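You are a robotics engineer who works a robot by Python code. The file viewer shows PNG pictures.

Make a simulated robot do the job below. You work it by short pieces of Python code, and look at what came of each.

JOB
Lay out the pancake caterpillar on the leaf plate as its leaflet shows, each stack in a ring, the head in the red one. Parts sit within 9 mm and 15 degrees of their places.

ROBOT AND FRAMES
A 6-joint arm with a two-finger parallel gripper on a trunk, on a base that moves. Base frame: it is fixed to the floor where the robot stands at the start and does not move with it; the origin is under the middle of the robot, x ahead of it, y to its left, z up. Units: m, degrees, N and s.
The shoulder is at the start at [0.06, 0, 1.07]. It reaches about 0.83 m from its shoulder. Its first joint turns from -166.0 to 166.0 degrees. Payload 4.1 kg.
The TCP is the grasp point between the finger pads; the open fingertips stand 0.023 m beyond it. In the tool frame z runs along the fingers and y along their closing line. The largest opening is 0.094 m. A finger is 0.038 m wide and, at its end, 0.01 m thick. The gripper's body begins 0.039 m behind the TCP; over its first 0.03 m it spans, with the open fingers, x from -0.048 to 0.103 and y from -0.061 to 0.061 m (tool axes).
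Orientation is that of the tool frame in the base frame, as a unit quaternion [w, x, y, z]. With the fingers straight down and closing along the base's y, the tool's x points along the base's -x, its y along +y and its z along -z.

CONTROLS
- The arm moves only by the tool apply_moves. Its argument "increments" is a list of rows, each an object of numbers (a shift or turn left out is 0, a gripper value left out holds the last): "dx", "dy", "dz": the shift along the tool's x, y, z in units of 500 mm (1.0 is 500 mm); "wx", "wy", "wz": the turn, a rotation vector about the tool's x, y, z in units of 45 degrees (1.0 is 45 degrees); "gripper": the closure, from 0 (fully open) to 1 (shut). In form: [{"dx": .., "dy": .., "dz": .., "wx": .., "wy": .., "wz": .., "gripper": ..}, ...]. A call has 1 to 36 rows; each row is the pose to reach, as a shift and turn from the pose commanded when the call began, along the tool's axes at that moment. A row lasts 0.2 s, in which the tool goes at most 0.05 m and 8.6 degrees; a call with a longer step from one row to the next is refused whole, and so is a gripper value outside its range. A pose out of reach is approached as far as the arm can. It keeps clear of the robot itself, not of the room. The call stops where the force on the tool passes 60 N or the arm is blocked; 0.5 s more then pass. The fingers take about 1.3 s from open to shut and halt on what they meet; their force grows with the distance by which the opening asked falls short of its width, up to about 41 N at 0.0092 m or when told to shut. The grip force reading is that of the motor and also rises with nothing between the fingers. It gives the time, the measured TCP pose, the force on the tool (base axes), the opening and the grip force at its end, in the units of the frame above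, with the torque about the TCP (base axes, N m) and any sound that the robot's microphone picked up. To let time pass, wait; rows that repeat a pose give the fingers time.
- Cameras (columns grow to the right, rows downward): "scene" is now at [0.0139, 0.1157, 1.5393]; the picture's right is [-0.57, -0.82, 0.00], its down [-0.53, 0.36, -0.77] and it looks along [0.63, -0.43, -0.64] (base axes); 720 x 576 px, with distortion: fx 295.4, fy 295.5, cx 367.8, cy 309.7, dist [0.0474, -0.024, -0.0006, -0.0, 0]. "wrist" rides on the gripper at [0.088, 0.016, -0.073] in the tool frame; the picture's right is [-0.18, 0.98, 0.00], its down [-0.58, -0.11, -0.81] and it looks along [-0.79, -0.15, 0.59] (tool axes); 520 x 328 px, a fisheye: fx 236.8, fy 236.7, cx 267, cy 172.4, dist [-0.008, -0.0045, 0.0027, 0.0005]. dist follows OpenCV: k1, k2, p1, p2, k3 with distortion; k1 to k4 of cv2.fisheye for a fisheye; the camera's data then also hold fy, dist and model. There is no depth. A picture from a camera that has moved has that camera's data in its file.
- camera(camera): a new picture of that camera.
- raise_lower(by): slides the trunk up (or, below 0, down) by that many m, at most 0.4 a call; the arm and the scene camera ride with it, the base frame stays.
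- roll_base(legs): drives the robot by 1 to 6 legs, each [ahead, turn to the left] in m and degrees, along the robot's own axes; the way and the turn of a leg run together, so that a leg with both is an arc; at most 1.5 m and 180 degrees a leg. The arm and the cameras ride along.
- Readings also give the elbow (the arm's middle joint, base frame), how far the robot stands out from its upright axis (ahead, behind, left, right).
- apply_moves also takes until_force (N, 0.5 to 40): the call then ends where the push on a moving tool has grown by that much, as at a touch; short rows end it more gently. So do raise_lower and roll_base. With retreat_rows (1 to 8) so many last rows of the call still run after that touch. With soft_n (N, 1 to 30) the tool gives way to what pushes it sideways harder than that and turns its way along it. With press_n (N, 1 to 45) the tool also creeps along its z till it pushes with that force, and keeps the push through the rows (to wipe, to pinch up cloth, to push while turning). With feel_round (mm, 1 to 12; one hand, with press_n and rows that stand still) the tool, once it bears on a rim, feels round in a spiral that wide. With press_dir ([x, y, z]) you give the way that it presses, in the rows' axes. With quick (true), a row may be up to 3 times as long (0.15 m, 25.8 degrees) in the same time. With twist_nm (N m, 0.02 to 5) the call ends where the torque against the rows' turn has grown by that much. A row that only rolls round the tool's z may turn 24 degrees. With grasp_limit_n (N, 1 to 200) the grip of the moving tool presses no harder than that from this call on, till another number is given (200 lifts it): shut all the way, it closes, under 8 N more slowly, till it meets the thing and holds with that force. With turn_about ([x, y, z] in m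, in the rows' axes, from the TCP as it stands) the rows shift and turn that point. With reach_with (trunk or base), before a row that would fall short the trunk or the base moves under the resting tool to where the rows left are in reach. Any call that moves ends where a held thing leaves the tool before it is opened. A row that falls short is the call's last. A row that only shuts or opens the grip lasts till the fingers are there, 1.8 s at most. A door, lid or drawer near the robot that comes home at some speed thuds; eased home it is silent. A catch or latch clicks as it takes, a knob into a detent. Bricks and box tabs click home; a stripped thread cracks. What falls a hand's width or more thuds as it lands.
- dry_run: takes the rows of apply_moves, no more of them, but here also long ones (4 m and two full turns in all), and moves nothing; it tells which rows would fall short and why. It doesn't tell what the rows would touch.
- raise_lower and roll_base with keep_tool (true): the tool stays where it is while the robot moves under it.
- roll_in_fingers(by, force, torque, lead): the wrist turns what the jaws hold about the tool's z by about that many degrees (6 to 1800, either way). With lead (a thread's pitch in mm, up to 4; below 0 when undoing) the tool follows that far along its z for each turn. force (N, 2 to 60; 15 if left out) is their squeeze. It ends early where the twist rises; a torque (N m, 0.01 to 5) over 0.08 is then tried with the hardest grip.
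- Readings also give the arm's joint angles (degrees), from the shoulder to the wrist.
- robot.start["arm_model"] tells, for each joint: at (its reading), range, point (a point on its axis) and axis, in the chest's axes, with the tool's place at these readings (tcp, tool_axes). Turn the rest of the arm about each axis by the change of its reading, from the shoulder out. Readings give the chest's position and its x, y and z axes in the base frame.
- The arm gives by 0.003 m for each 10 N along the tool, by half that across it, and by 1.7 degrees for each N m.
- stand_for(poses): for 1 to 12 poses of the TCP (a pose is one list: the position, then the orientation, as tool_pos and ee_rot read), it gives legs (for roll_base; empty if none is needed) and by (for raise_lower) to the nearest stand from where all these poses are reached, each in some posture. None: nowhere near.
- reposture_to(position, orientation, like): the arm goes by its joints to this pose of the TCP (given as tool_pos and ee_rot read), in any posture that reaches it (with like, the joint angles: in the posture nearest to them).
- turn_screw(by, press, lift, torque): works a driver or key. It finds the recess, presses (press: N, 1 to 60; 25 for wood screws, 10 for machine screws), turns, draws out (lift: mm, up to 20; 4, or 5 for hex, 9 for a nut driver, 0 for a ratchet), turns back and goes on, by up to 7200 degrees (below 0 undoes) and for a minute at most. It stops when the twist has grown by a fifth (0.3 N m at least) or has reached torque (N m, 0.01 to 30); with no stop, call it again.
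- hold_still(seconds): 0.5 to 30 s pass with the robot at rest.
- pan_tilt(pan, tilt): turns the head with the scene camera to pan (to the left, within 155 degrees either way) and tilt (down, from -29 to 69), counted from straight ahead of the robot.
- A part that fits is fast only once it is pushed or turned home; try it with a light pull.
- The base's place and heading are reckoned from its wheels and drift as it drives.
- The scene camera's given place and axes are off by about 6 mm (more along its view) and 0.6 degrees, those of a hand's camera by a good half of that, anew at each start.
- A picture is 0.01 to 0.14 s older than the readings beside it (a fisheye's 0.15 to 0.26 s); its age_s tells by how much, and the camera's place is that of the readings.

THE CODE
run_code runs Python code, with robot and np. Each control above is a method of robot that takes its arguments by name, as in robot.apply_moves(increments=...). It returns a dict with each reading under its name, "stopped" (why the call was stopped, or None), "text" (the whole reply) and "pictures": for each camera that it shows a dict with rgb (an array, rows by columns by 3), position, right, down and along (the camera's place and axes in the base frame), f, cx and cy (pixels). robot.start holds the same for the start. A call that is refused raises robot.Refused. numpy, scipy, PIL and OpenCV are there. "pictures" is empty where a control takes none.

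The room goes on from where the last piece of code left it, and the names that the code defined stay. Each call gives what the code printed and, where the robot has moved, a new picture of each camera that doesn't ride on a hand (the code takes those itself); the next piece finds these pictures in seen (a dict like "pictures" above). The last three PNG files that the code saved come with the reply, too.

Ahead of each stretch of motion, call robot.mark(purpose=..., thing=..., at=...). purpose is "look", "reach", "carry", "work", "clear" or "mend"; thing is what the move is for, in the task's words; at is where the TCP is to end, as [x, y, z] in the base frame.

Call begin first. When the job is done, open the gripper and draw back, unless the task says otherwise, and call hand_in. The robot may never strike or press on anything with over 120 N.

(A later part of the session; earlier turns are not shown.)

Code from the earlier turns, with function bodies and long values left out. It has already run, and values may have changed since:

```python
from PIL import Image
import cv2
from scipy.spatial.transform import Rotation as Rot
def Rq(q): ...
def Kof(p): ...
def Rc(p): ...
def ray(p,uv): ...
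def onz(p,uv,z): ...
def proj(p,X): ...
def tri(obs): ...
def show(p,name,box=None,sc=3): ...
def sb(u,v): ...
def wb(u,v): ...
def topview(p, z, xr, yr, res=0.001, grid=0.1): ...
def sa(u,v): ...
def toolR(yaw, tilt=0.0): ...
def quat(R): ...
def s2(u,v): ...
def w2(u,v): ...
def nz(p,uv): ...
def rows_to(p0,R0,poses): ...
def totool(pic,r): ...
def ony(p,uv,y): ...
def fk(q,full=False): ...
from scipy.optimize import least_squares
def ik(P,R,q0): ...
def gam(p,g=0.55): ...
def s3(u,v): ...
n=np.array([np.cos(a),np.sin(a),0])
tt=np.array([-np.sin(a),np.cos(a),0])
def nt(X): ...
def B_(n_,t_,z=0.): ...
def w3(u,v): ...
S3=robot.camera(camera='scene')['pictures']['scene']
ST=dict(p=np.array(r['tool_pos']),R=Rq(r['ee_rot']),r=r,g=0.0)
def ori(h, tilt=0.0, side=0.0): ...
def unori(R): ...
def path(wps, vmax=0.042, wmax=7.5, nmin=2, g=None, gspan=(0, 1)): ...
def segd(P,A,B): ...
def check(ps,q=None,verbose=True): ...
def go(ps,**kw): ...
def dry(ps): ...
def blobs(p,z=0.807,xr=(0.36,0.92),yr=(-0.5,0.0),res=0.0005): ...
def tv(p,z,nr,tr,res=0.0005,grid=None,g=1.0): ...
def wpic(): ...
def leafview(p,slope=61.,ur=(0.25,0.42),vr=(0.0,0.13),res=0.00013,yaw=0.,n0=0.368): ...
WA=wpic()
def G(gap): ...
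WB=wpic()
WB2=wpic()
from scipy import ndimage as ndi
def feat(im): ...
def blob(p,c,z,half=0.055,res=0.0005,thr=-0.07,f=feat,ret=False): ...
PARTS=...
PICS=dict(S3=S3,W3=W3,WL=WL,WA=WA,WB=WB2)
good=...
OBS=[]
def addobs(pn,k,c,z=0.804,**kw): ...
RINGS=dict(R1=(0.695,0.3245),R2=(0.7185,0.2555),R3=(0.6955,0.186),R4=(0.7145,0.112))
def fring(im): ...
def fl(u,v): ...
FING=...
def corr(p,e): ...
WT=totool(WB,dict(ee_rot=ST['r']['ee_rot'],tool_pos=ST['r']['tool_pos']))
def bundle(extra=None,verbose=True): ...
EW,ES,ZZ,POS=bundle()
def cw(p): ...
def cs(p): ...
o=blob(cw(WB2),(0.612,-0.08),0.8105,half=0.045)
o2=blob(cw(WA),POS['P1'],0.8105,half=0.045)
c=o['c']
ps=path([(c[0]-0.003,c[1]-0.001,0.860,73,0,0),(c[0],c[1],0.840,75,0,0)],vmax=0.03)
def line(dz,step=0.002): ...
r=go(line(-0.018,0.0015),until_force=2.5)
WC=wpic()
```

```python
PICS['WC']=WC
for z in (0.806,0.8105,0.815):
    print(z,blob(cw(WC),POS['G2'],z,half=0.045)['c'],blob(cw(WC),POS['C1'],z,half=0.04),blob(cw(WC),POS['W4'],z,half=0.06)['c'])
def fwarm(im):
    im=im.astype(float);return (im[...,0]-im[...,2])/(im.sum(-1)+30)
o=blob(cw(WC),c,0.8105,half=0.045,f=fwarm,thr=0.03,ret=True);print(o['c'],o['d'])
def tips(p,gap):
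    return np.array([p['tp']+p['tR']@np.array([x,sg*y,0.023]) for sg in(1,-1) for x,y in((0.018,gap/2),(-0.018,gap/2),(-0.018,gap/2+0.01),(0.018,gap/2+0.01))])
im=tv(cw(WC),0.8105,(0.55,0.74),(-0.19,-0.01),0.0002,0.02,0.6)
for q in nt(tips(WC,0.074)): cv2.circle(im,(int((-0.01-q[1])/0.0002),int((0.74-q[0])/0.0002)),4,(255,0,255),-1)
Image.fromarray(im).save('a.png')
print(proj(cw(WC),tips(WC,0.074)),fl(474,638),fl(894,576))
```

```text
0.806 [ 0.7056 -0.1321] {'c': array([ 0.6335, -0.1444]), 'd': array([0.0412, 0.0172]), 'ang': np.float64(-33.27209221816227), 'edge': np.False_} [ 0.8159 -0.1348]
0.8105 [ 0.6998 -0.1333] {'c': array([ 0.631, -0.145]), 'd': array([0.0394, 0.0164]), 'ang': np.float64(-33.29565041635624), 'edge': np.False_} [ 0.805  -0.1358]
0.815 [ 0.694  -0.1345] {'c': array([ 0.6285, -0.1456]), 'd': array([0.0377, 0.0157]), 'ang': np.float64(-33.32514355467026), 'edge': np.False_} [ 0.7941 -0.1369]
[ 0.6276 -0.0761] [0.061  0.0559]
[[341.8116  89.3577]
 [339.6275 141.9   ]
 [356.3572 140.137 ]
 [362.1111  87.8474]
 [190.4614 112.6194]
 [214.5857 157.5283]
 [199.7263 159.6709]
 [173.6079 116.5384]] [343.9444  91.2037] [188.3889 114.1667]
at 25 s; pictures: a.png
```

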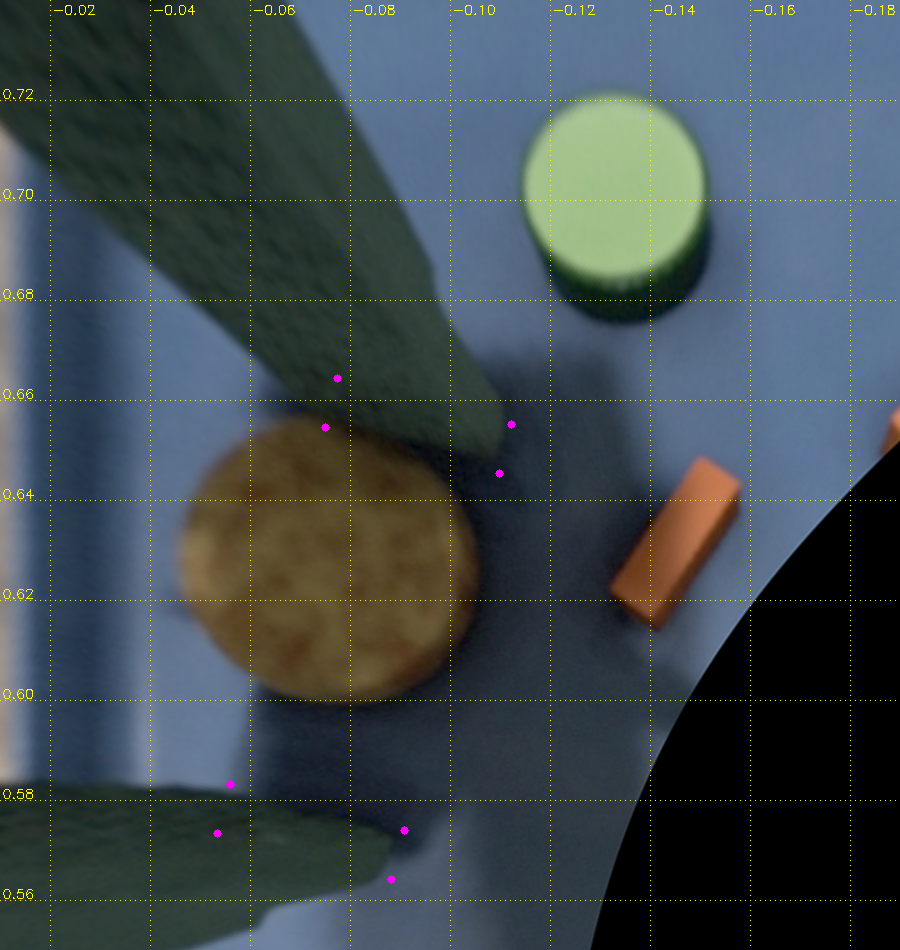

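```python
r=robot.hold_still(seconds=1.0);ST['r']=r;print(r['wrist_force'],r['time'])
WC2=wpic()
o=blob(cw(WC2),c,0.8105,half=0.05,f=fwarm,thr=0.03);print(o)
```

```text
[0.1, -0.5, -0.2] 26.3
{'c': array([ 0.6276, -0.0762]), 'd': array([0.0611, 0.0561]), 'ang': np.float64(57.93943157146791), 'edge': np.False_}
at 26 s; pictures: scene
```

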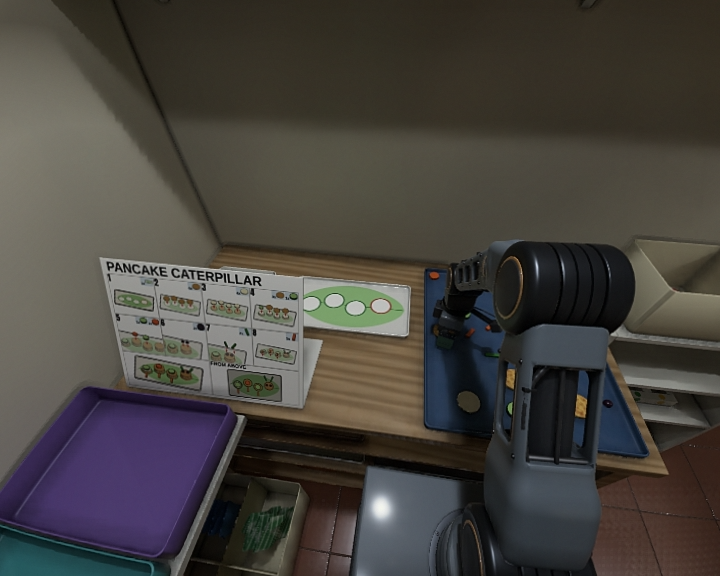

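```python
c=o['c']
robot.mark(purpose="mend",thing="pancake",at=[float(v) for v in B_(*c,0.83)])
ST['R']=ori(75)
r=go([(B_(c[0]-0.008,c[1]-0.004,0.8385),ori(75),None),(B_(*c,0.8375),ori(75),None)])
robot.mark(purpose="reach",thing="pancake",at=[float(v) for v in B_(*c,0.83)])
r=go(line(-0.016,0.0015),until_force=3)
WC3=wpic();show(gam(WC3,0.7)[::-1,::-1],'a.png',sc=2.7)
print(blob(cw(WC3),c,0.8105,half=0.05,f=fwarm,thr=0.03))
```

```text
t 27.1 at [ 0.6277 -0.0757  0.8386] [75.2 -0.3 -0.2] dev mm [0.1 0.5 1.1] F [-0.6, 0.6, -1.3] gap 0.0739 0.1 chest z 0.9999
STOP stopped in row 10: the force on the tool changed by as much as was asked; the commanded pose now lies on the row's line, as far along as the tool got 
t 29.5 at [ 0.628  -0.0768  0.8283] [75.2 -0.3 -0.2] dev mm [0. 0. 0.] F [-0.4, 0.5, 1.1] gap 0.0739 0.0 chest z 0.9999
{'c': array([ 0.6279, -0.076 ]), 'd': array([0.0616, 0.0565]), 'ang': np.float64(52.20399468078995), 'edge': np.False_}
at 30 s; pictures: scene, a.png
```

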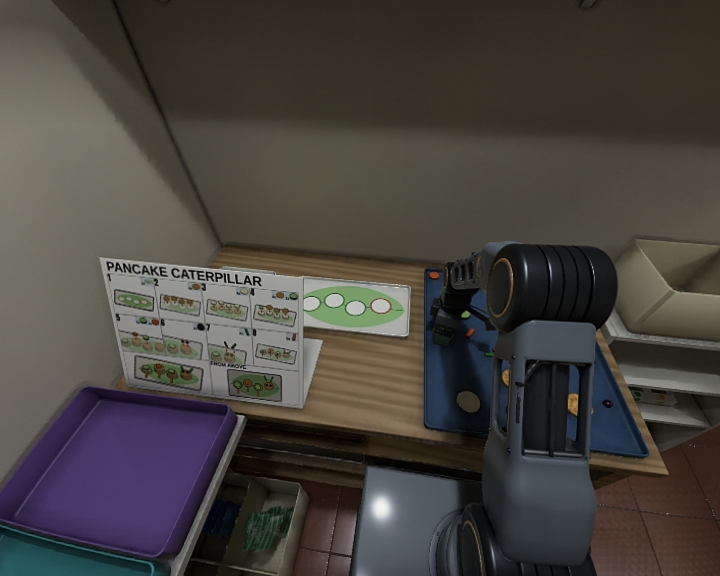

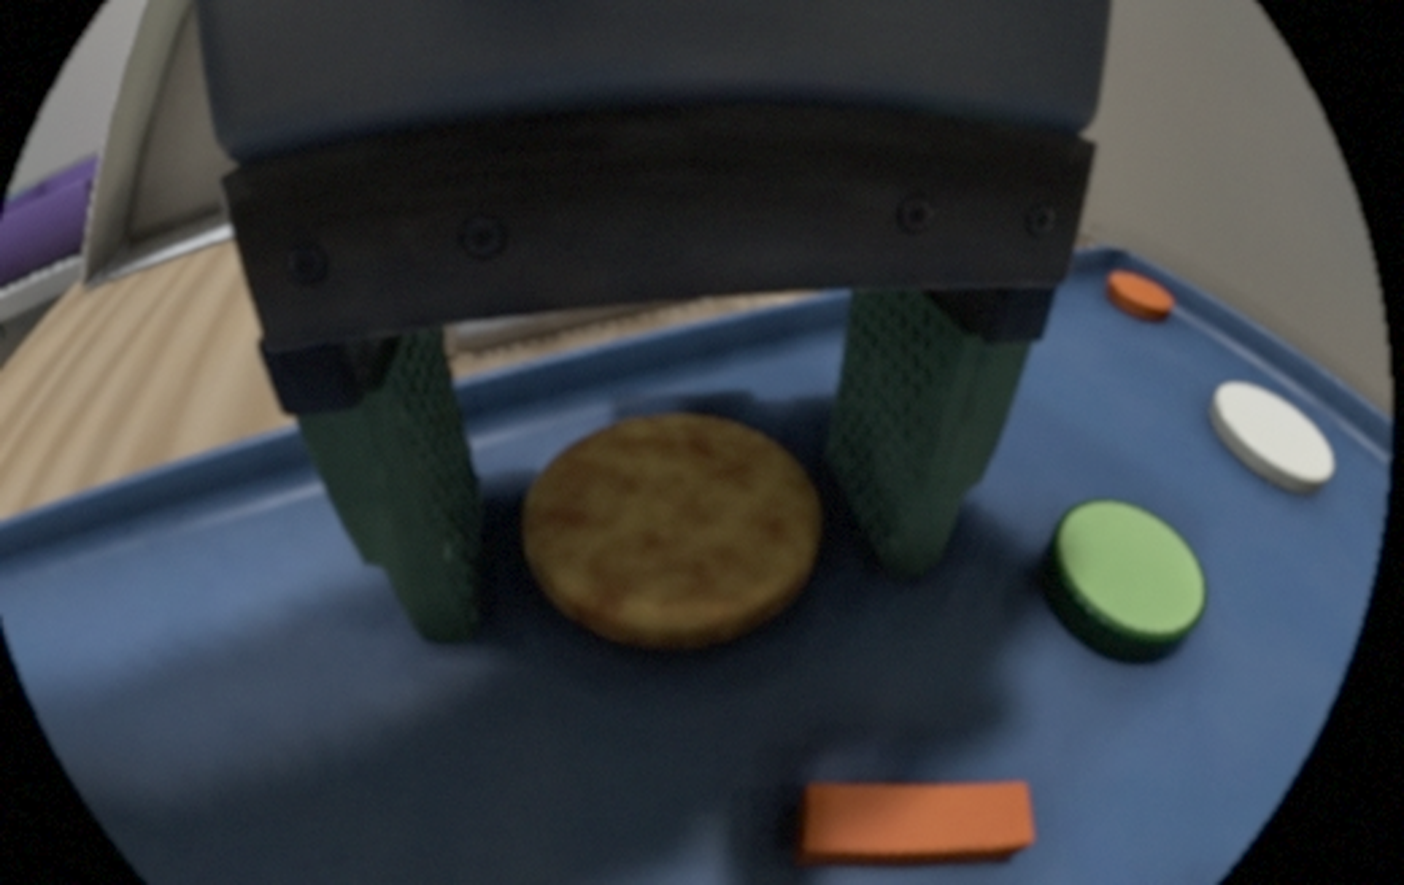

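```python
ZT=0.8053
ST['R']=ori(75)
P=B_(*c,0.8293)
r=go([(P,ori(75),None),(P,ori(75),1.0)],grasp_limit_n=8)
robot.mark(purpose="carry",thing="pancake to the red ring",at=[float(v) for v in B_(*POS['R4'],0.827)])
ps=path([(c[0]+0.002,c[1]+0.004,0.865,75,0,0),(0.675,0.03,0.897,75,0,0),(0.701,0.103,0.89,75,0,0)],vmax=0.035)
r=go(ps)
WD=wpic();show(gam(WD,0.7)[::-1,::-1],'a.png',sc=2.7)
Image.fromarray(tv(cw(WD),0.802,(0.58,0.80),(0.0,0.36),0.00028,0.02,0.7)).save('b.png')
```

```text
t 31.6 at [ 0.6273 -0.0766  0.827 ] [75.2 -0.3 -0.2] dev mm [-0.3 -0.4 -2.3] F [0.2, -0.2, 0.6] gap 0.0546 6.9 chest z 0.9999
t 33.9 at [0.7003 0.1041 0.8891] [75.2 -0.3 -0.2] dev mm [-0.7  1.1 -0.9] F [0.1, 0.2, -0.7] gap 0.0546 7.2 chest z 0.9999
at 34 s; pictures: scene, a.png, b.png
```

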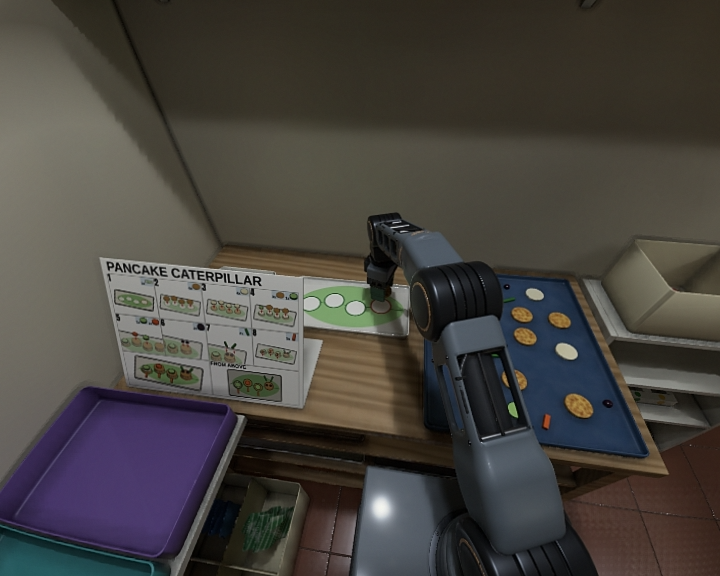

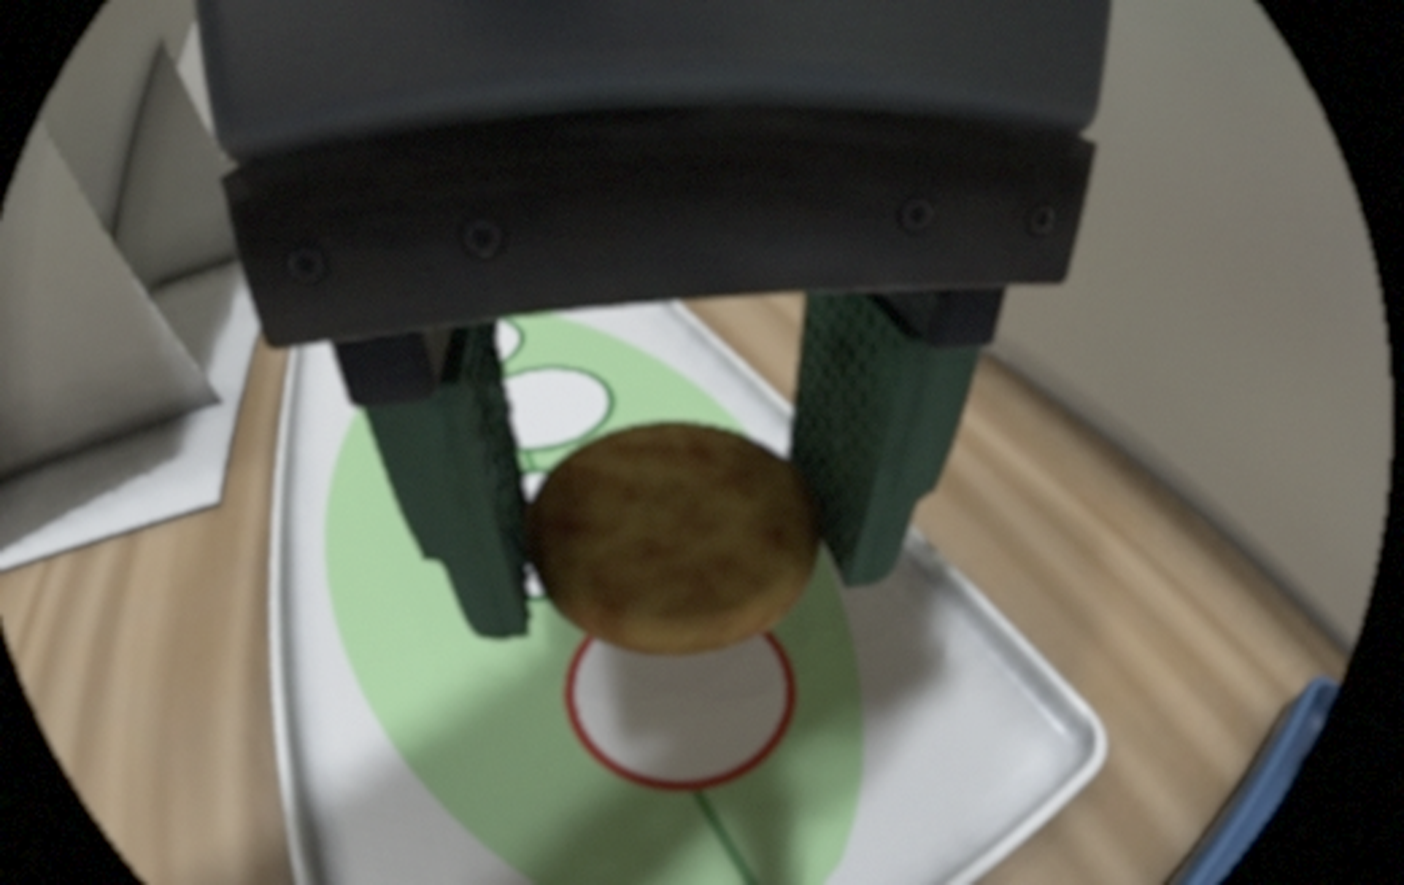

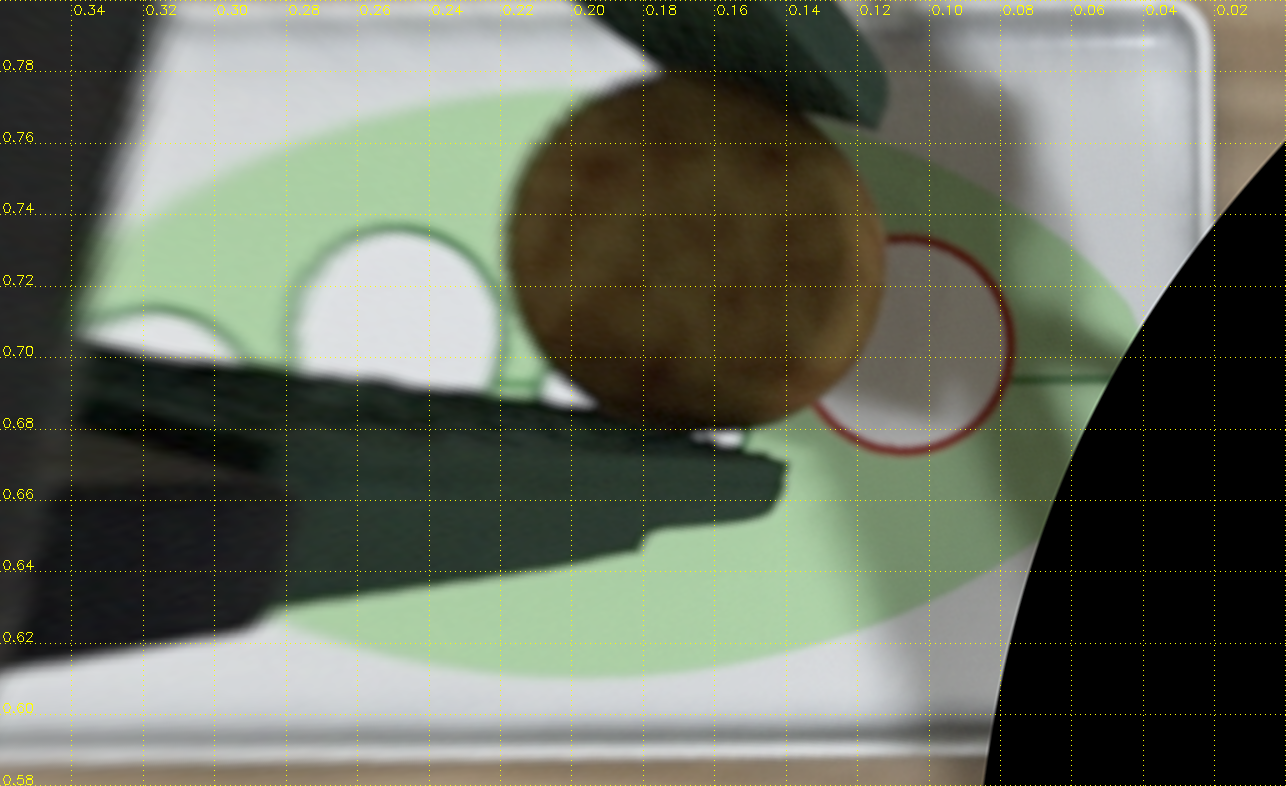

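```python
def ringfit(p,c,z,R=0.030,arcs=None,dark=True,w=0.006):
    # fit a circle to a dark line, along radial profiles
    g=ndi.gaussian_filter(p['rgb'].astype(float),(0.6,0.6,0));c=np.array(c,float)
    for it in range(3):
        pts=[]
        for an in np.radians(arcs):
            rs=np.linspace(R-w,R+w,49);Q=c+rs[:,None]*np.array([np.cos(an),np.sin(an)])
            uv=proj(p,Q[:,:1]*n+Q[:,1:]*tt+np.array([0,0,z]))
            v=ndi.map_coordinates(g[...,1],[uv[:,1],uv[:,0]],order=3);v=v-np.linspace(v[0],v[-1],49)
            pts.append(Q[np.argmin(v)])
        pts=np.array(pts)
        r_=least_squares(lambda x:np.r_[(np.linalg.norm(pts-x[:2],axis=1)-x[2])/0.0005,(x[2]-0.030)/0.0003],np.r_[c,R],loss='soft_l1',x_scale=0.001);c=r_.x[:2]
    return r_.x,np.std(r_.fun)
for z in (0.800,0.803,0.806):
    print(z,'WD',ringfit(cw(WD),(0.7035,0.107),z,arcs=np.arange(-220,5,6)),ringfit(cw(WD),(0.7065,0.248),z,arcs=np.arange(-100,100,6)))
    print(z,'WA',ringfit(cw(WA),POS['R4'],z,arcs=np.arange(0,360,8)),ringfit(cw(WA),POS['R2'],z,arcs=np.arange(0,360,8)),ringfit(cw(WA),POS['R3'],z,arcs=np.arange(0,360,8)))
def fpan(im):
    im=im.astype(float);return (im[...,0]-im[...,1])/(im.sum(-1)+30)
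zz=WD['tp'][2]-0.0205
o=blob(cw(WD),nt(WD['tp'])[0,:2],zz,half=0.036,f=fpan,thr=0.035,ret=True);print(o['c']-nt(WD['tp'])[0,:2],o['d']);show(o['im'],'a.png',sc=4)
```

```text
0.8 WD (array([0.704 , 0.1079, 0.0302]), np.float64(0.17316875079091995)) (array([0.7072, 0.2521, 0.0301]), np.float64(3.503498119418307))
0.8 WA (array([0.705 , 0.1055, 0.03  ]), np.float64(0.522875596577313)) (array([0.7064, 0.2466, 0.0301]), np.float64(2.6974766592580455)) (array([0.6859, 0.1787, 0.0301]), np.float64(0.5011911686194888))
0.803 WD (array([0.7032, 0.1064, 0.0296]), np.float64(0.2713274933452056)) (array([0.7062, 0.2479, 0.0297]), np.float64(3.2186199441849883))
0.803 WA (array([0.7009, 0.104 , 0.0297]), np.float64(0.5494666412418742)) (array([0.7023, 0.2431, 0.0298]), np.float64(2.464948281044562)) (array([0.6821, 0.1762, 0.0298]), np.float64(0.52516742391447))
0.806 WD (array([0.7026, 0.105 , 0.029 ]), np.float64(0.5120993843781644)) (array([0.7051, 0.2434, 0.0294]), np.float64(3.434268742960155))
0.806 WA (array([0.6968, 0.1024, 0.0293]), np.float64(0.6636929752285238)) (array([0.6982, 0.2397, 0.0294]), np.float64(2.3037982473218896)) (array([0.6782, 0.1735, 0.0294]), np.float64(0.6419645877732152))
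[0.0005 0.0003] [0.0636 0.0552]
at 34 s; pictures: a.png
```

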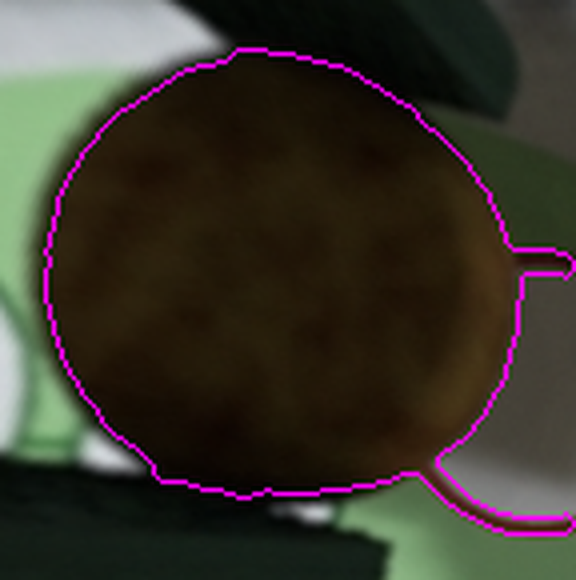

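```python
RG=dict(R4=np.array([0.7033,0.1060]),R3=np.array([0.6845,0.178]),R2=np.array([0.7058,0.2465]),R1=np.array([0.683,0.3145]))
c=RG['R4']-np.array([0,0.001])
r=go(path([(c[0],c[1],0.834,75,0,0)],vmax=0.03))
def touch(dz=-0.014,step=0.0012,f=2.5):
    p=ST['p'].copy();R=ST['R'].copy()
    r=go(line(dz,step),until_force=f)
    if r['stopped']: ST['p']=np.r_[p[:2],r['tool_pos'][2]];ST['R']=R
    return r
r=touch()
WE=wpic();show(gam(WE,0.7)[::-1,::-1],'a.png',sc=2.7)
```

```text
t 35.2 at [0.7019 0.1066 0.833 ] [75.2 -0.3 -0.2] dev mm [-1.4  1.6 -1. ] F [0.3, 0.6, -0.3] gap 0.0546 7.2 chest z 0.9999
STOP stopped in row 6: the force on the tool changed by as much as was asked; the commanded pose now lies on the row's line, as far along as the tool got 
t 37.0 at [0.7028 0.1049 0.8281] [75.2 -0.3 -0.2] dev mm [0. 0. 0.] F [0.2, 0.8, 0.3] gap 0.0546 6.8 chest z 0.9999
at 37 s; pictures: scene, a.png
```

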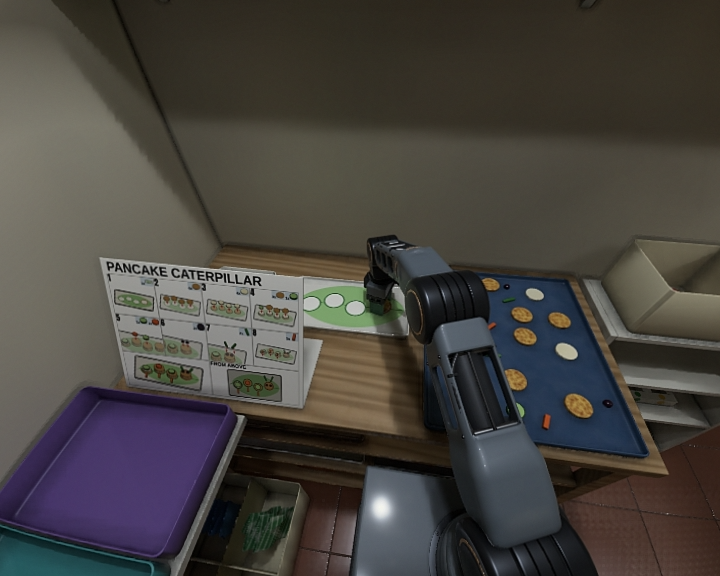

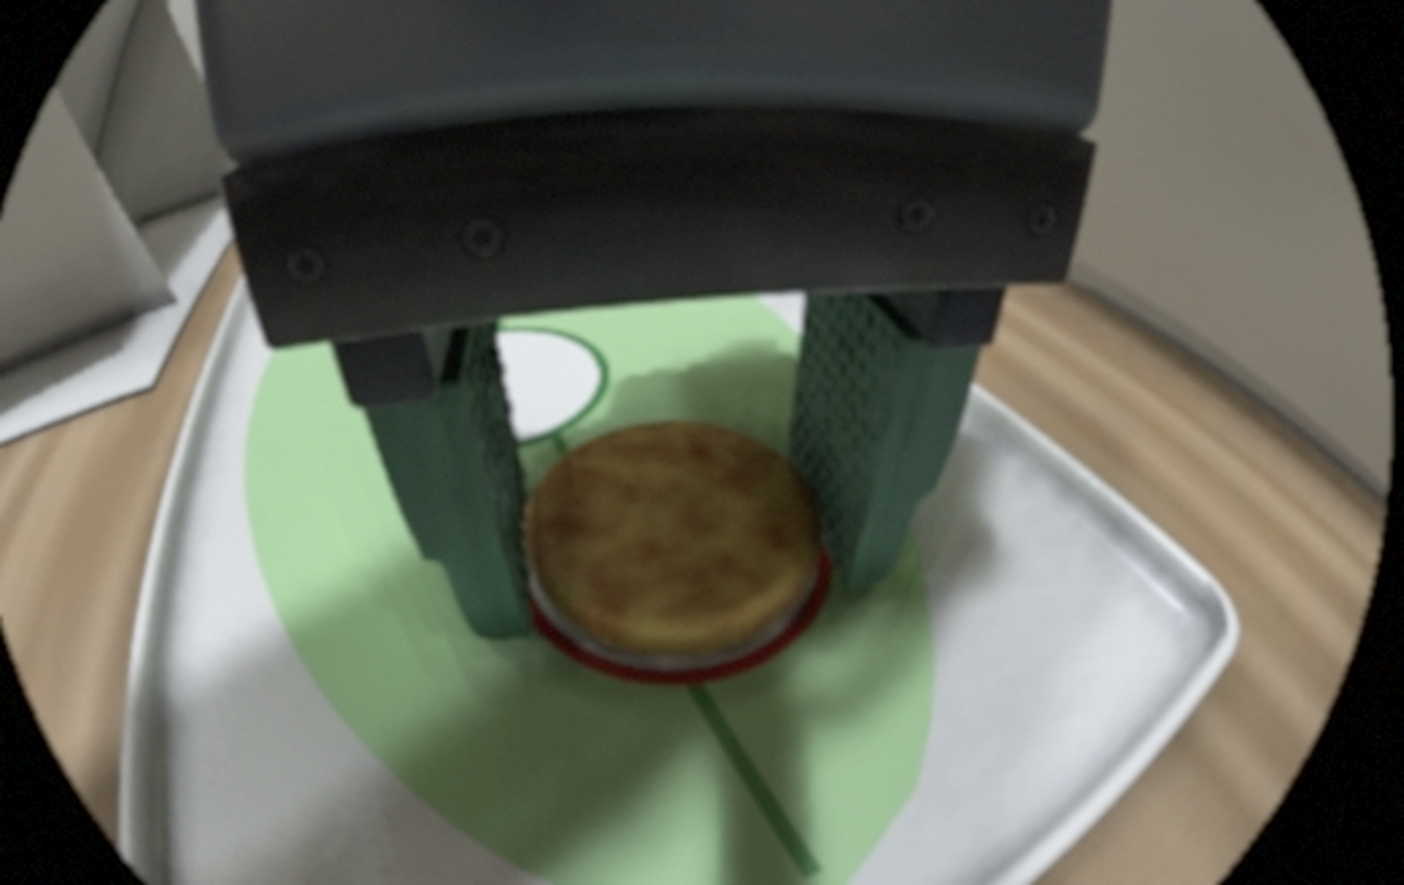

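```python
ZP=0.8037
POS['B1']=np.array([0.4735,-0.429]);POS['B2']=np.array([0.8305,-0.2735])
RAD=dict(P=0.028,W=0.025,G=0.0185,T=0.016,B=0.009)
ANG=dict(C1=-33.3,C2=-46,C3=-20,A1=-88,A2=-66)
LEFT=[k for k in PARTS if k!='P1']
def xc(tilt): return 0. if tilt<1 else 0.018-min(0.018,max(0.0035,0.0013/np.sin(np.radians(tilt))))
def tcp_for(c,zf,h,tilt=0.,side=0.,x=None):
    R=ori(h,tilt,side);x=xc(tilt) if x is None else x
    off=nt(R@np.array([x,0,0.023]))[0];low=min((R@np.array([sx*0.018,0,0.023]))[2] for sx in(1,-1))
    return np.array([c[0]-off[0],c[1]-off[1],zf-low,h,tilt,side])
def up(w,dz,back=0.):
    w=np.array(w,float);w[2]+=dz;w[0]-=back*np.cos(np.radians(w[3]));w[1]-=back*np.sin(np.radians(w[3]));return w
def fclear(k,h,gap,tilt=0.):
    hd=np.array([np.cos(np.radians(h)),np.sin(np.radians(h))]);lt=np.array([-hd[1],hd[0]])
    v0,v1=(-0.018,0.018) if tilt<1 else (xc(tilt)-0.018-0.012*np.tan(np.radians(tilt)),min(0.018+xc(tilt),xc(tilt)-0.018+0.013/np.tan(np.radians(tilt))))
    F=np.array([POS[k]+sg*u*lt+v*hd for sg in(1,-1) for u in(gap/2-0.006,gap/2,gap/2+0.011) for v in np.linspace(v0,v1,9)])
    best=(min((-0.034-F[:,1]).min(),(F[:,1]+0.452).min(),(0.869-F[:,0]).min(),(F[:,0]-0.372).min()),'rim')
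    for j in LEFT:
        if j==k: continue
        if j in ANG:
            d=np.array([np.cos(np.radians(ANG[j])),np.sin(np.radians(ANG[j]))])*0.017;dd=segd(F,POS[j]-d,POS[j]+d)-0.006
        else: dd=np.linalg.norm(F-POS[j],axis=1).min()-RAD[j[0]]
        best=min(best,(dd,j))
    return round(float(best[0])*1000),best[1]
for k,tl in (('P2',0),('P6',0),('P3',0),('P4',0),('P5',14),('P7',22)):
    print(k,[(h,)+fclear(k,h,0.07,tl) for h in range(-30,91,15)])
def cur(): return np.r_[nt(ST['p'])[0],unori(ST['R'])]
def leave_to(w,gap_rel,gap_next,lift=0.04,via=()):
    w0=cur();ps=path([up(w0,lift)]+list(via)+[w])
    rows=[(ST['p'],ST['R'],G(gap_rel))]+[(P,R,G(gap_rel) if i<4 else G(gap_next)) for i,(P,R,_) in enumerate(ps)]
    return rows
def mark(purpose,thing,w): robot.mark(purpose=purpose,thing=thing,at=[float(v) for v in B_(*w[:3])])
```

```text
P2 [(-30, 19, 'A1'), (-15, 28, 'A1'), (0, 39, 'A1'), (15, 35, 'G1'), (30, 24, 'G1'), (45, 14, 'G1'), (60, 10, 'G1'), (75, 13, 'G1'), (90, 12, 'G1')]
P6 [(-30, 20, 'B1'), (-15, 11, 'B1'), (0, 12, 'B1'), (15, 14, 'B1'), (30, 11, 'B1'), (45, 13, 'B1'), (60, 23, 'B1'), (75, 34, 'B1'), (90, 40, 'rim')]
P3 [(-30, 24, 'P4'), (-15, 27, 'C2'), (0, 24, 'W2'), (15, 26, 'P4'), (30, 17, 'P4'), (45, 6, 'P4'), (60, 0, 'P4'), (75, 2, 'P4'), (90, 3, 'P4')]
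P4 [(-30, 6, 'A2'), (-15, 12, 'A2'), (0, 23, 'A2'), (15, 21, 'P5'), (30, 17, 'P3'), (45, 6, 'P3'), (60, 0, 'P3'), (75, 2, 'P3'), (90, 3, 'P3')]
P5 [(-30, 5, 'rim'), (-15, 8, 'rim'), (0, 14, 'rim'), (15, 14, 'rim'), (30, 15, 'P4'), (45, 19, 'P4'), (60, 29, 'P4'), (75, 25, 'W3'), (90, 25, 'W3')]
P7 [(-30, -13, 'rim'), (-15, -6, 'B2'), (0, -5, 'B2'), (15, -4, 'rim'), (30, -13, 'rim'), (45, -17, 'rim'), (60, -19, 'rim'), (75, -17, 'rim'), (90, -11, 'rim')]
at 37 s; pictures: none, as the robot has not moved
```

```python
def vis(p,c,z,half=0.06,name='b.png',marks=None,g=0.65):
    res=2*half/700
    im=tv(cw(p),z,(c[0]-half,c[0]+half),(c[1]-half,c[1]+half),res,0.02,g)
    for q in ([] if marks is None else marks): cv2.drawMarker(im,(int((c[1]+half-q[1])/res),int((c[0]+half-q[0])/res)),(255,0,255),0,14,1)
    return im
def both(p,c,z,marks=None,half=0.06):
    a_=cv2.resize(gam(p,0.7)[::-1,::-1],(1110,700),interpolation=cv2.INTER_CUBIC)
    b_=vis(p,c,z,half,marks=marks)[:700,:700]
    Image.fromarray(np.hstack([a_,b_])).save('a.png')
def measure(k,f=fwarm,thr=0.0,zm=0.0045,half=0.045):
    p=wpic();o=blob(cw(p),POS[k],ZT+zm,half=half,f=f,thr=thr)
    print(k,o['c'],'shift mm',((o['c']-POS[k])*1000).round(1),'size',o['d'],'ang %.1f'%o['ang'],o['edge'])
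    both(p,POS[k],ZT+zm,[o['c']]);return p,o
w=tcp_for(POS['P2'],ZT+0.0012,30)
rows=leave_to(up(w,0.04),0.068,0.072,via=[(0.60,-0.07,0.885,52,0,0)])
check(rows)
mark("clear","pancake in the red ring",up(cur(),0.04))
r=go(rows[:1])
mark("reach","pancake",w)
r=go(rows[1:])
p,o=measure('P2')
```

```text
rows 14 qmin [-21.  19.  59.  -0.  40. -54.] qmax [ 19.  58. 121.  -0.  66. -46.] err 0.00 leaflet: forearm 0.198 tool 0.202 cam 0.265; cam z 0.903
t 37.5 at [0.7028 0.105  0.8279] [75.2 -0.3 -0.2] dev mm [-0.5 -0.  -0.2] F [-0.5, 0.2, 0.1] gap 0.0675 0.0 chest z 0.9999
t 40.6 at [ 0.5038 -0.2334  0.8708] [30.1  0.3 -0.1] dev mm [0.1 1.1 1.3] F [-0.3, -0.2, -0.2] gap 0.0716 0.0 chest z 0.9999
P2 [ 0.5032 -0.2362] shift mm [-0.5 -1.7] size [0.0602 0.0578] ang 5.4 False
at 41 s; pictures: scene, a.png
```

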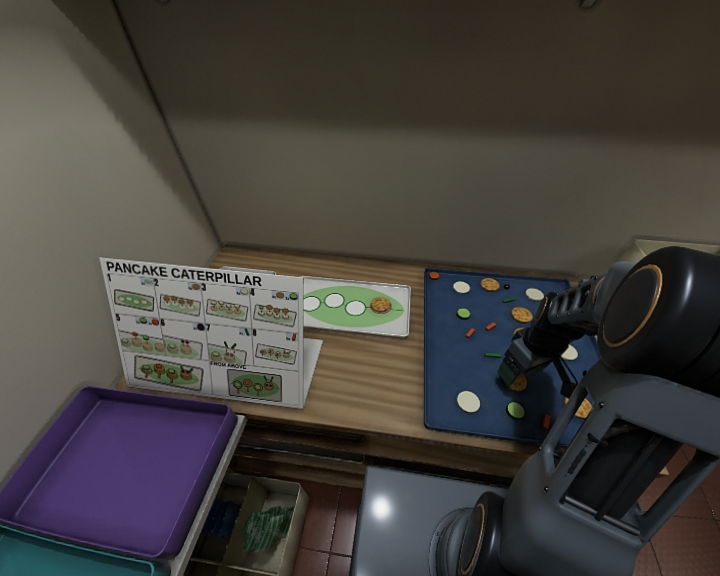

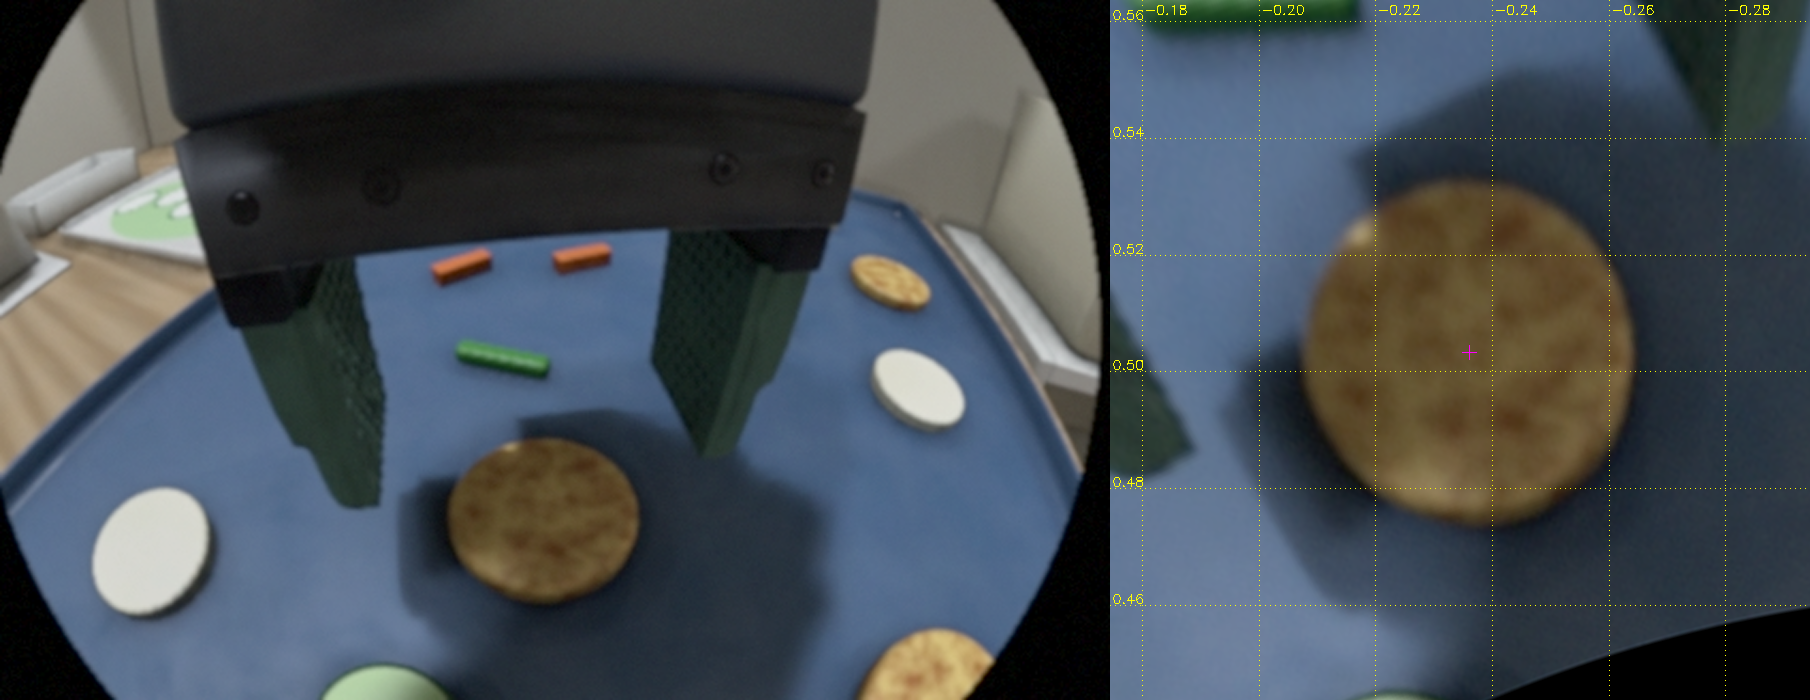

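```python
def pick(k,c,h,tilt=0.,clr=0.0012,width=None,N=8,side=0.,x=None):
    w=tcp_for(c,ZT+clr,h,tilt,side,x)
    ps=path([up(w,0.012),w],vmax=0.022)
    r=go(ps+[(ps[-1][0],ps[-1][1],None),(ps[-1][0],ps[-1][1],1.0)],grasp_limit_n=N)
    ok=r['stopped'] is None and (width is None or abs(r['finger_gap']-width)<0.004)
    if ok and k in LEFT: LEFT.remove(k)
    return ok
def carry(w,thing,via=(),lift=0.045,hov=0.035,end=0.):
    w0=cur()
    ps=path([up(w0,lift)]+list(via)+[up(w,hov)]);
    # slow last part
    keep=(ST['p'],ST['R']);ST['p'],ST['R']=ps[-1][0],ps[-1][1]
    ps2=path([up(w,end)],vmax=0.016);ST['p'],ST['R']=keep
    ps=ps+ps2
    check(ps);mark("carry",thing,w)
    return go(ps)
ok=pick('P2',o['c'],30,width=0.0546)
if ok:
    w=tcp_for(RG['R3'],ZP+0.0017,75)
    r=carry(w,"pancake to the third ring",via=[(0.61,-0.03,0.885,55,0,0)])
    p=wpic();both(p,RG['R3'],ZP+0.004,[RG['R3']])
```

```text
t 43.5 at [ 0.5025 -0.2361  0.8302] [30.1  0.2 -0.2] dev mm [-0.7  0.1  0.7] F [-0.2, 0.2, -0.3] gap 0.0549 8.7 chest z 0.9999
rows 19 qmin [-28.  19.  53.  -0.  35. -49.] qmax [ 19.  62. 122.  -0.  68. -45.] err 0.00 leaflet: forearm 0.138 tool 0.144 cam 0.196; cam z 0.903
t 47.6 at [0.6833 0.178  0.8305] [74.9 -0.4 -0.2] dev mm [-1.2  0.   2.1] F [-0.7, 0.4, 2.3] gap 0.0549 8.8 chest z 1.0
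at 48 s; pictures: scene, a.png
```

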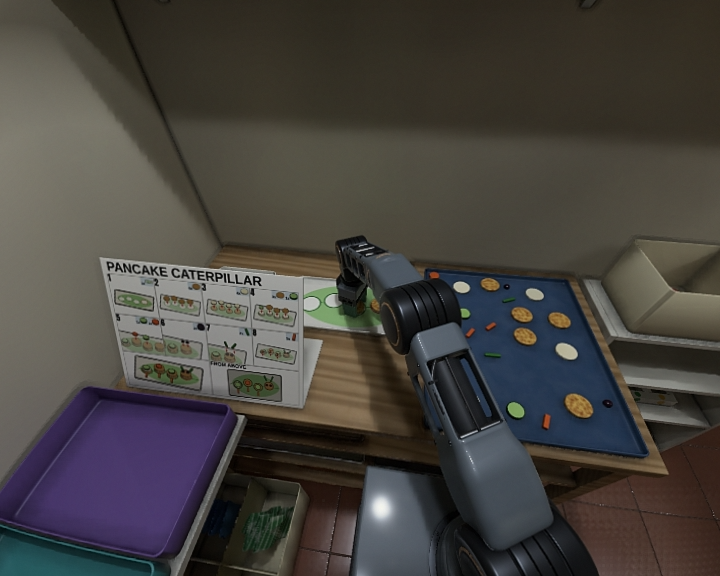

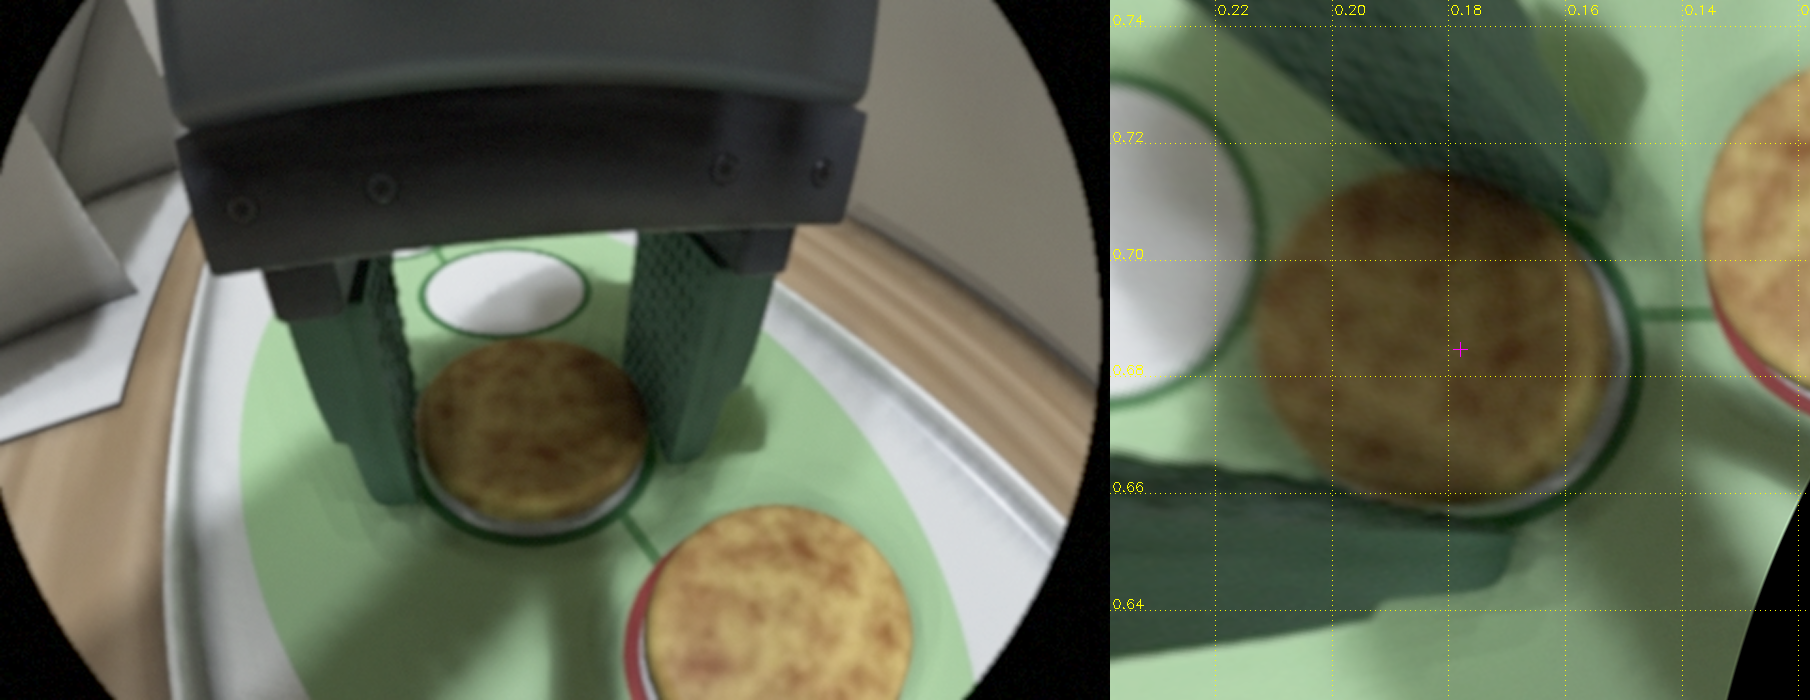

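```python
ZP=0.8046
RG['R3']=np.array([0.6840,0.1785])
for k,h,tl in (('R2',65,14),('R2',70,16),('R1',65,22),('R1',62,26),('R1',70,28)):
    w=tcp_for(RG[k],ZP+0.002,h,tl);print(k,h,tl,end=' ');check([(B_(*x[:3]),ori(*x[3:])) for x in (up(w,0.045),w)])
def nextpart(k,h,tilt,gap_rel,gap,thing_done,thing,via=(),hov=0.04,side=0.,lift=0.04,x=None):
    w=tcp_for(POS[k],ZT+0.0012,h,tilt,side,x)
    rows=leave_to(up(w,hov),gap_rel,gap,via=via,lift=lift);check(rows)
    mark("clear",thing_done,up(cur(),lift));r=go(rows[:1])
    mark("reach",thing,w);return go(rows[1:])
r=nextpart('P5',45,15,0.068,0.072,"pancake in the third ring","pancake",via=[(0.68,-0.1,0.89,60,8,0)])
p,o=measure('P5')
```

```text
R2 65 14 rows 2 qmin [-31.  66.  38.   9.  60. -38.] qmax [-31.  69.  40.   9.  65. -37.] err 0.00 leaflet: forearm 0.116 tool 0.152 cam 0.145; cam z 0.884
R2 70 16 rows 2 qmin [-30.  64.  41.  11.  58. -45.] qmax [-30.  68.  42.  12.  63. -44.] err 0.00 leaflet: forearm 0.121 tool 0.152 cam 0.152; cam z 0.881
R1 65 22 rows 2 qmin [-36.  65.  41.  13.  51. -36.] qmax [-36.  68.  42.  14.  55. -35.] err 0.00 leaflet: forearm 0.071 tool 0.144 cam 0.093; cam z 0.870
R1 62 26 rows 2 qmin [-36.  61.  50.  15.  43. -36.] qmax [-36.  64.  50.  17.  47. -35.] err 0.00 leaflet: forearm 0.074 tool 0.136 cam 0.084; cam z 0.863
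R1 70 28 rows 2 qmin [-35.  61.  50.  21.  44. -49.] qmax [-35.  65.  50.  23.  48. -47.] err 0.00 leaflet: forearm 0.084 tool 0.144 cam 0.096; cam z 0.859
rows 18 qmin [-28.  38.  49.  -0.  53. -81.] qmax [ 30.  62.  86.  16.  69. -47.] err 0.00 leaflet: forearm 0.138 tool 0.144 cam 0.196; cam z 0.903
t 48.4 at [0.6831 0.177  0.8288] [74.9 -0.4 -0.2] dev mm [-1.4 -1.   0.4] F [-0.1, 0.0, 0.3] gap 0.0679 0.0 chest z 0.9999
t 52.2 at [ 0.7162 -0.3888  0.8751] [45.1 15.1 -0. ] dev mm [ 0.5 -1.6  1.7] F [-1.1, 0.4, -0.7] gap 0.0721 0.1 chest z 0.9999
P5 [ 0.7146 -0.3922] shift mm [ 3.6 -0.3] size [0.0604 0.0569] ang 36.0 False
at 52 s; pictures: scene, a.png
```

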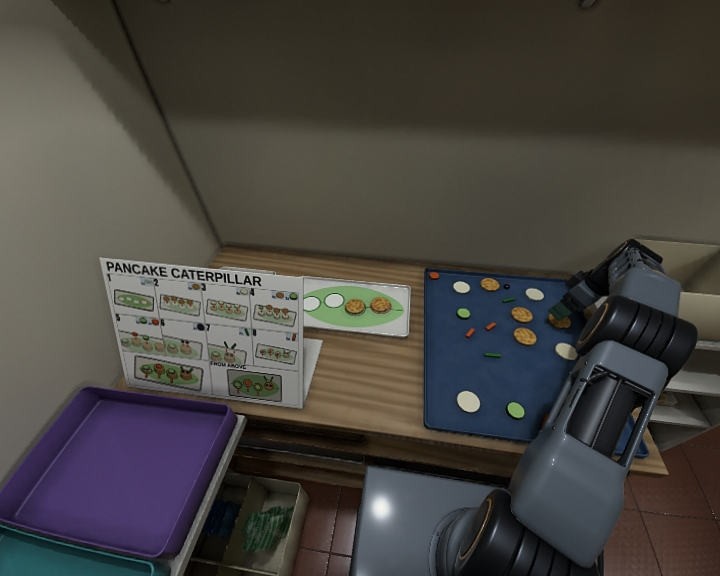

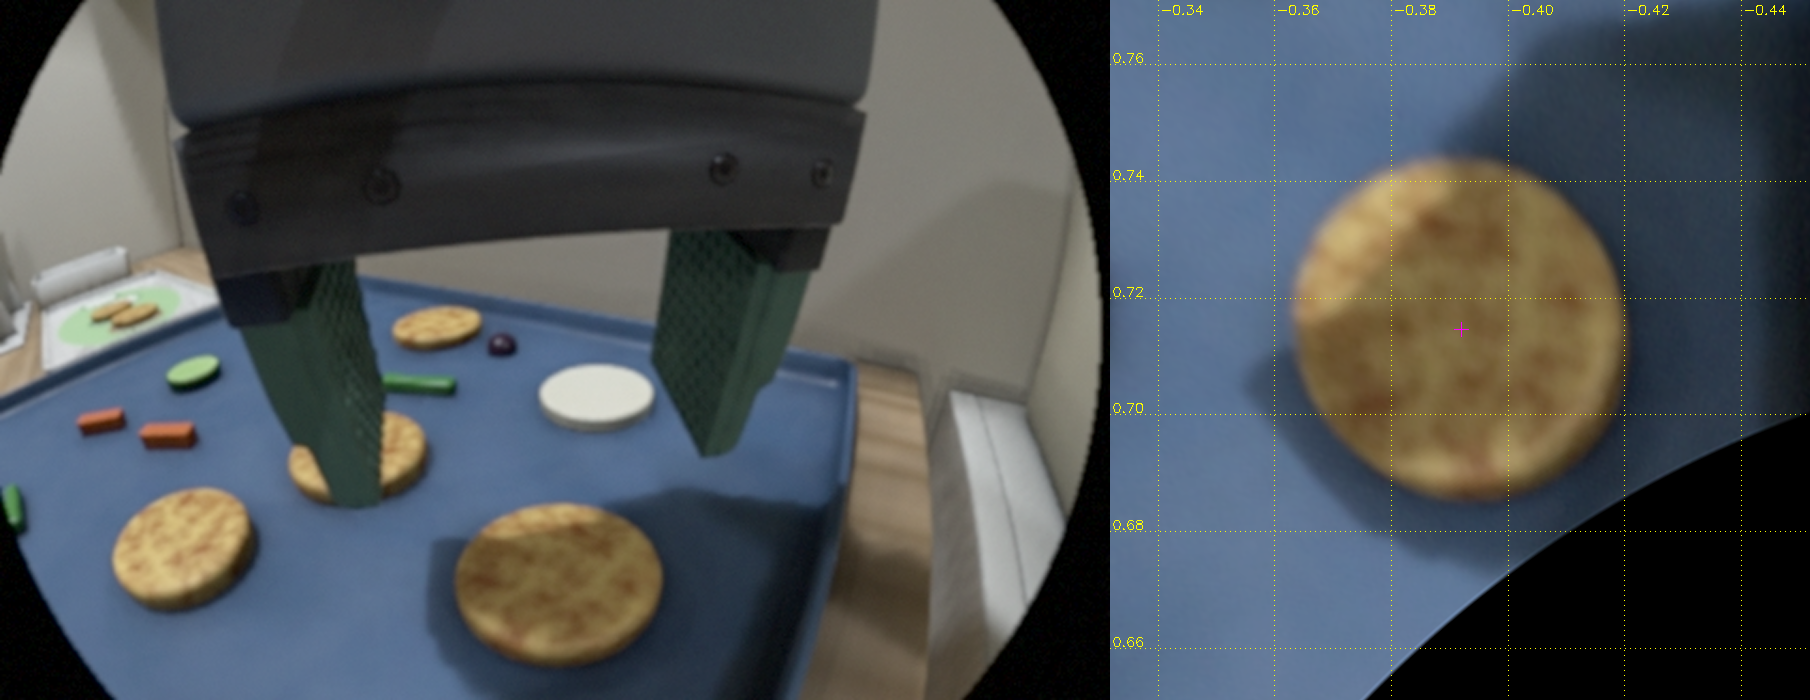

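```python
ST['p']=ST['p']+np.array([0,0,0.001])
def pick_t(k,c,h,tilt,width,N=8,clr=0.0008,side=0.,x=None,close=True):
    w=tcp_for(c,ZT,h,tilt,side,x)
    go(path([up(w,0.014),up(w,0.004)],vmax=0.022))
    r=touch(-0.009,0.001,2.5)
    print('floor at',r['tool_pos'][2]-w[2]+ZT)
    if not r['stopped'] or abs(r['tool_pos'][2]-w[2])>0.003 or not close: return False
    P=ST['p']+np.array([0,0,clr])
    r=go([(P,ST['R'],None),(P,ST['R'],1.0)],grasp_limit_n=N)
    ok=r['stopped'] is None and abs(r['finger_gap']-width)<0.004
    if ok and k in LEFT: LEFT.remove(k)
    return ok
ok=pick_t('P5',o['c'],45,15,0.0548)
p=wpic();both(p,o['c'],ZT+0.0045,[o['c']]);print(ok)
```

```text
t 53.3 at [ 0.7184 -0.3875  0.8365] [45.  15.1 -0.1] dev mm [-0.9  0.   0.3] F [0.1, 0.4, 0.0] gap 0.0721 0.1 chest z 0.9999
STOP stopped in row 8: the force on the tool changed by as much as was asked; the commanded pose now lies on the row's line, as far along as the tool got 
t 55.4 at [ 0.719  -0.3871  0.8322] [45.1 15.1 -0. ] dev mm [0. 0. 0.] F [0.0, -0.3, 1.7] gap 0.0721 0.0 chest z 0.9999
floor at 0.8053249631835061
t 57.5 at [ 0.719  -0.3871  0.8327] [45.  15.1 -0.1] dev mm [-0.3  0.4 -0.3] F [0.5, 0.0, -0.5] gap 0.0546 9.8 chest z 0.9999
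True
at 58 s; pictures: scene, a.png
```

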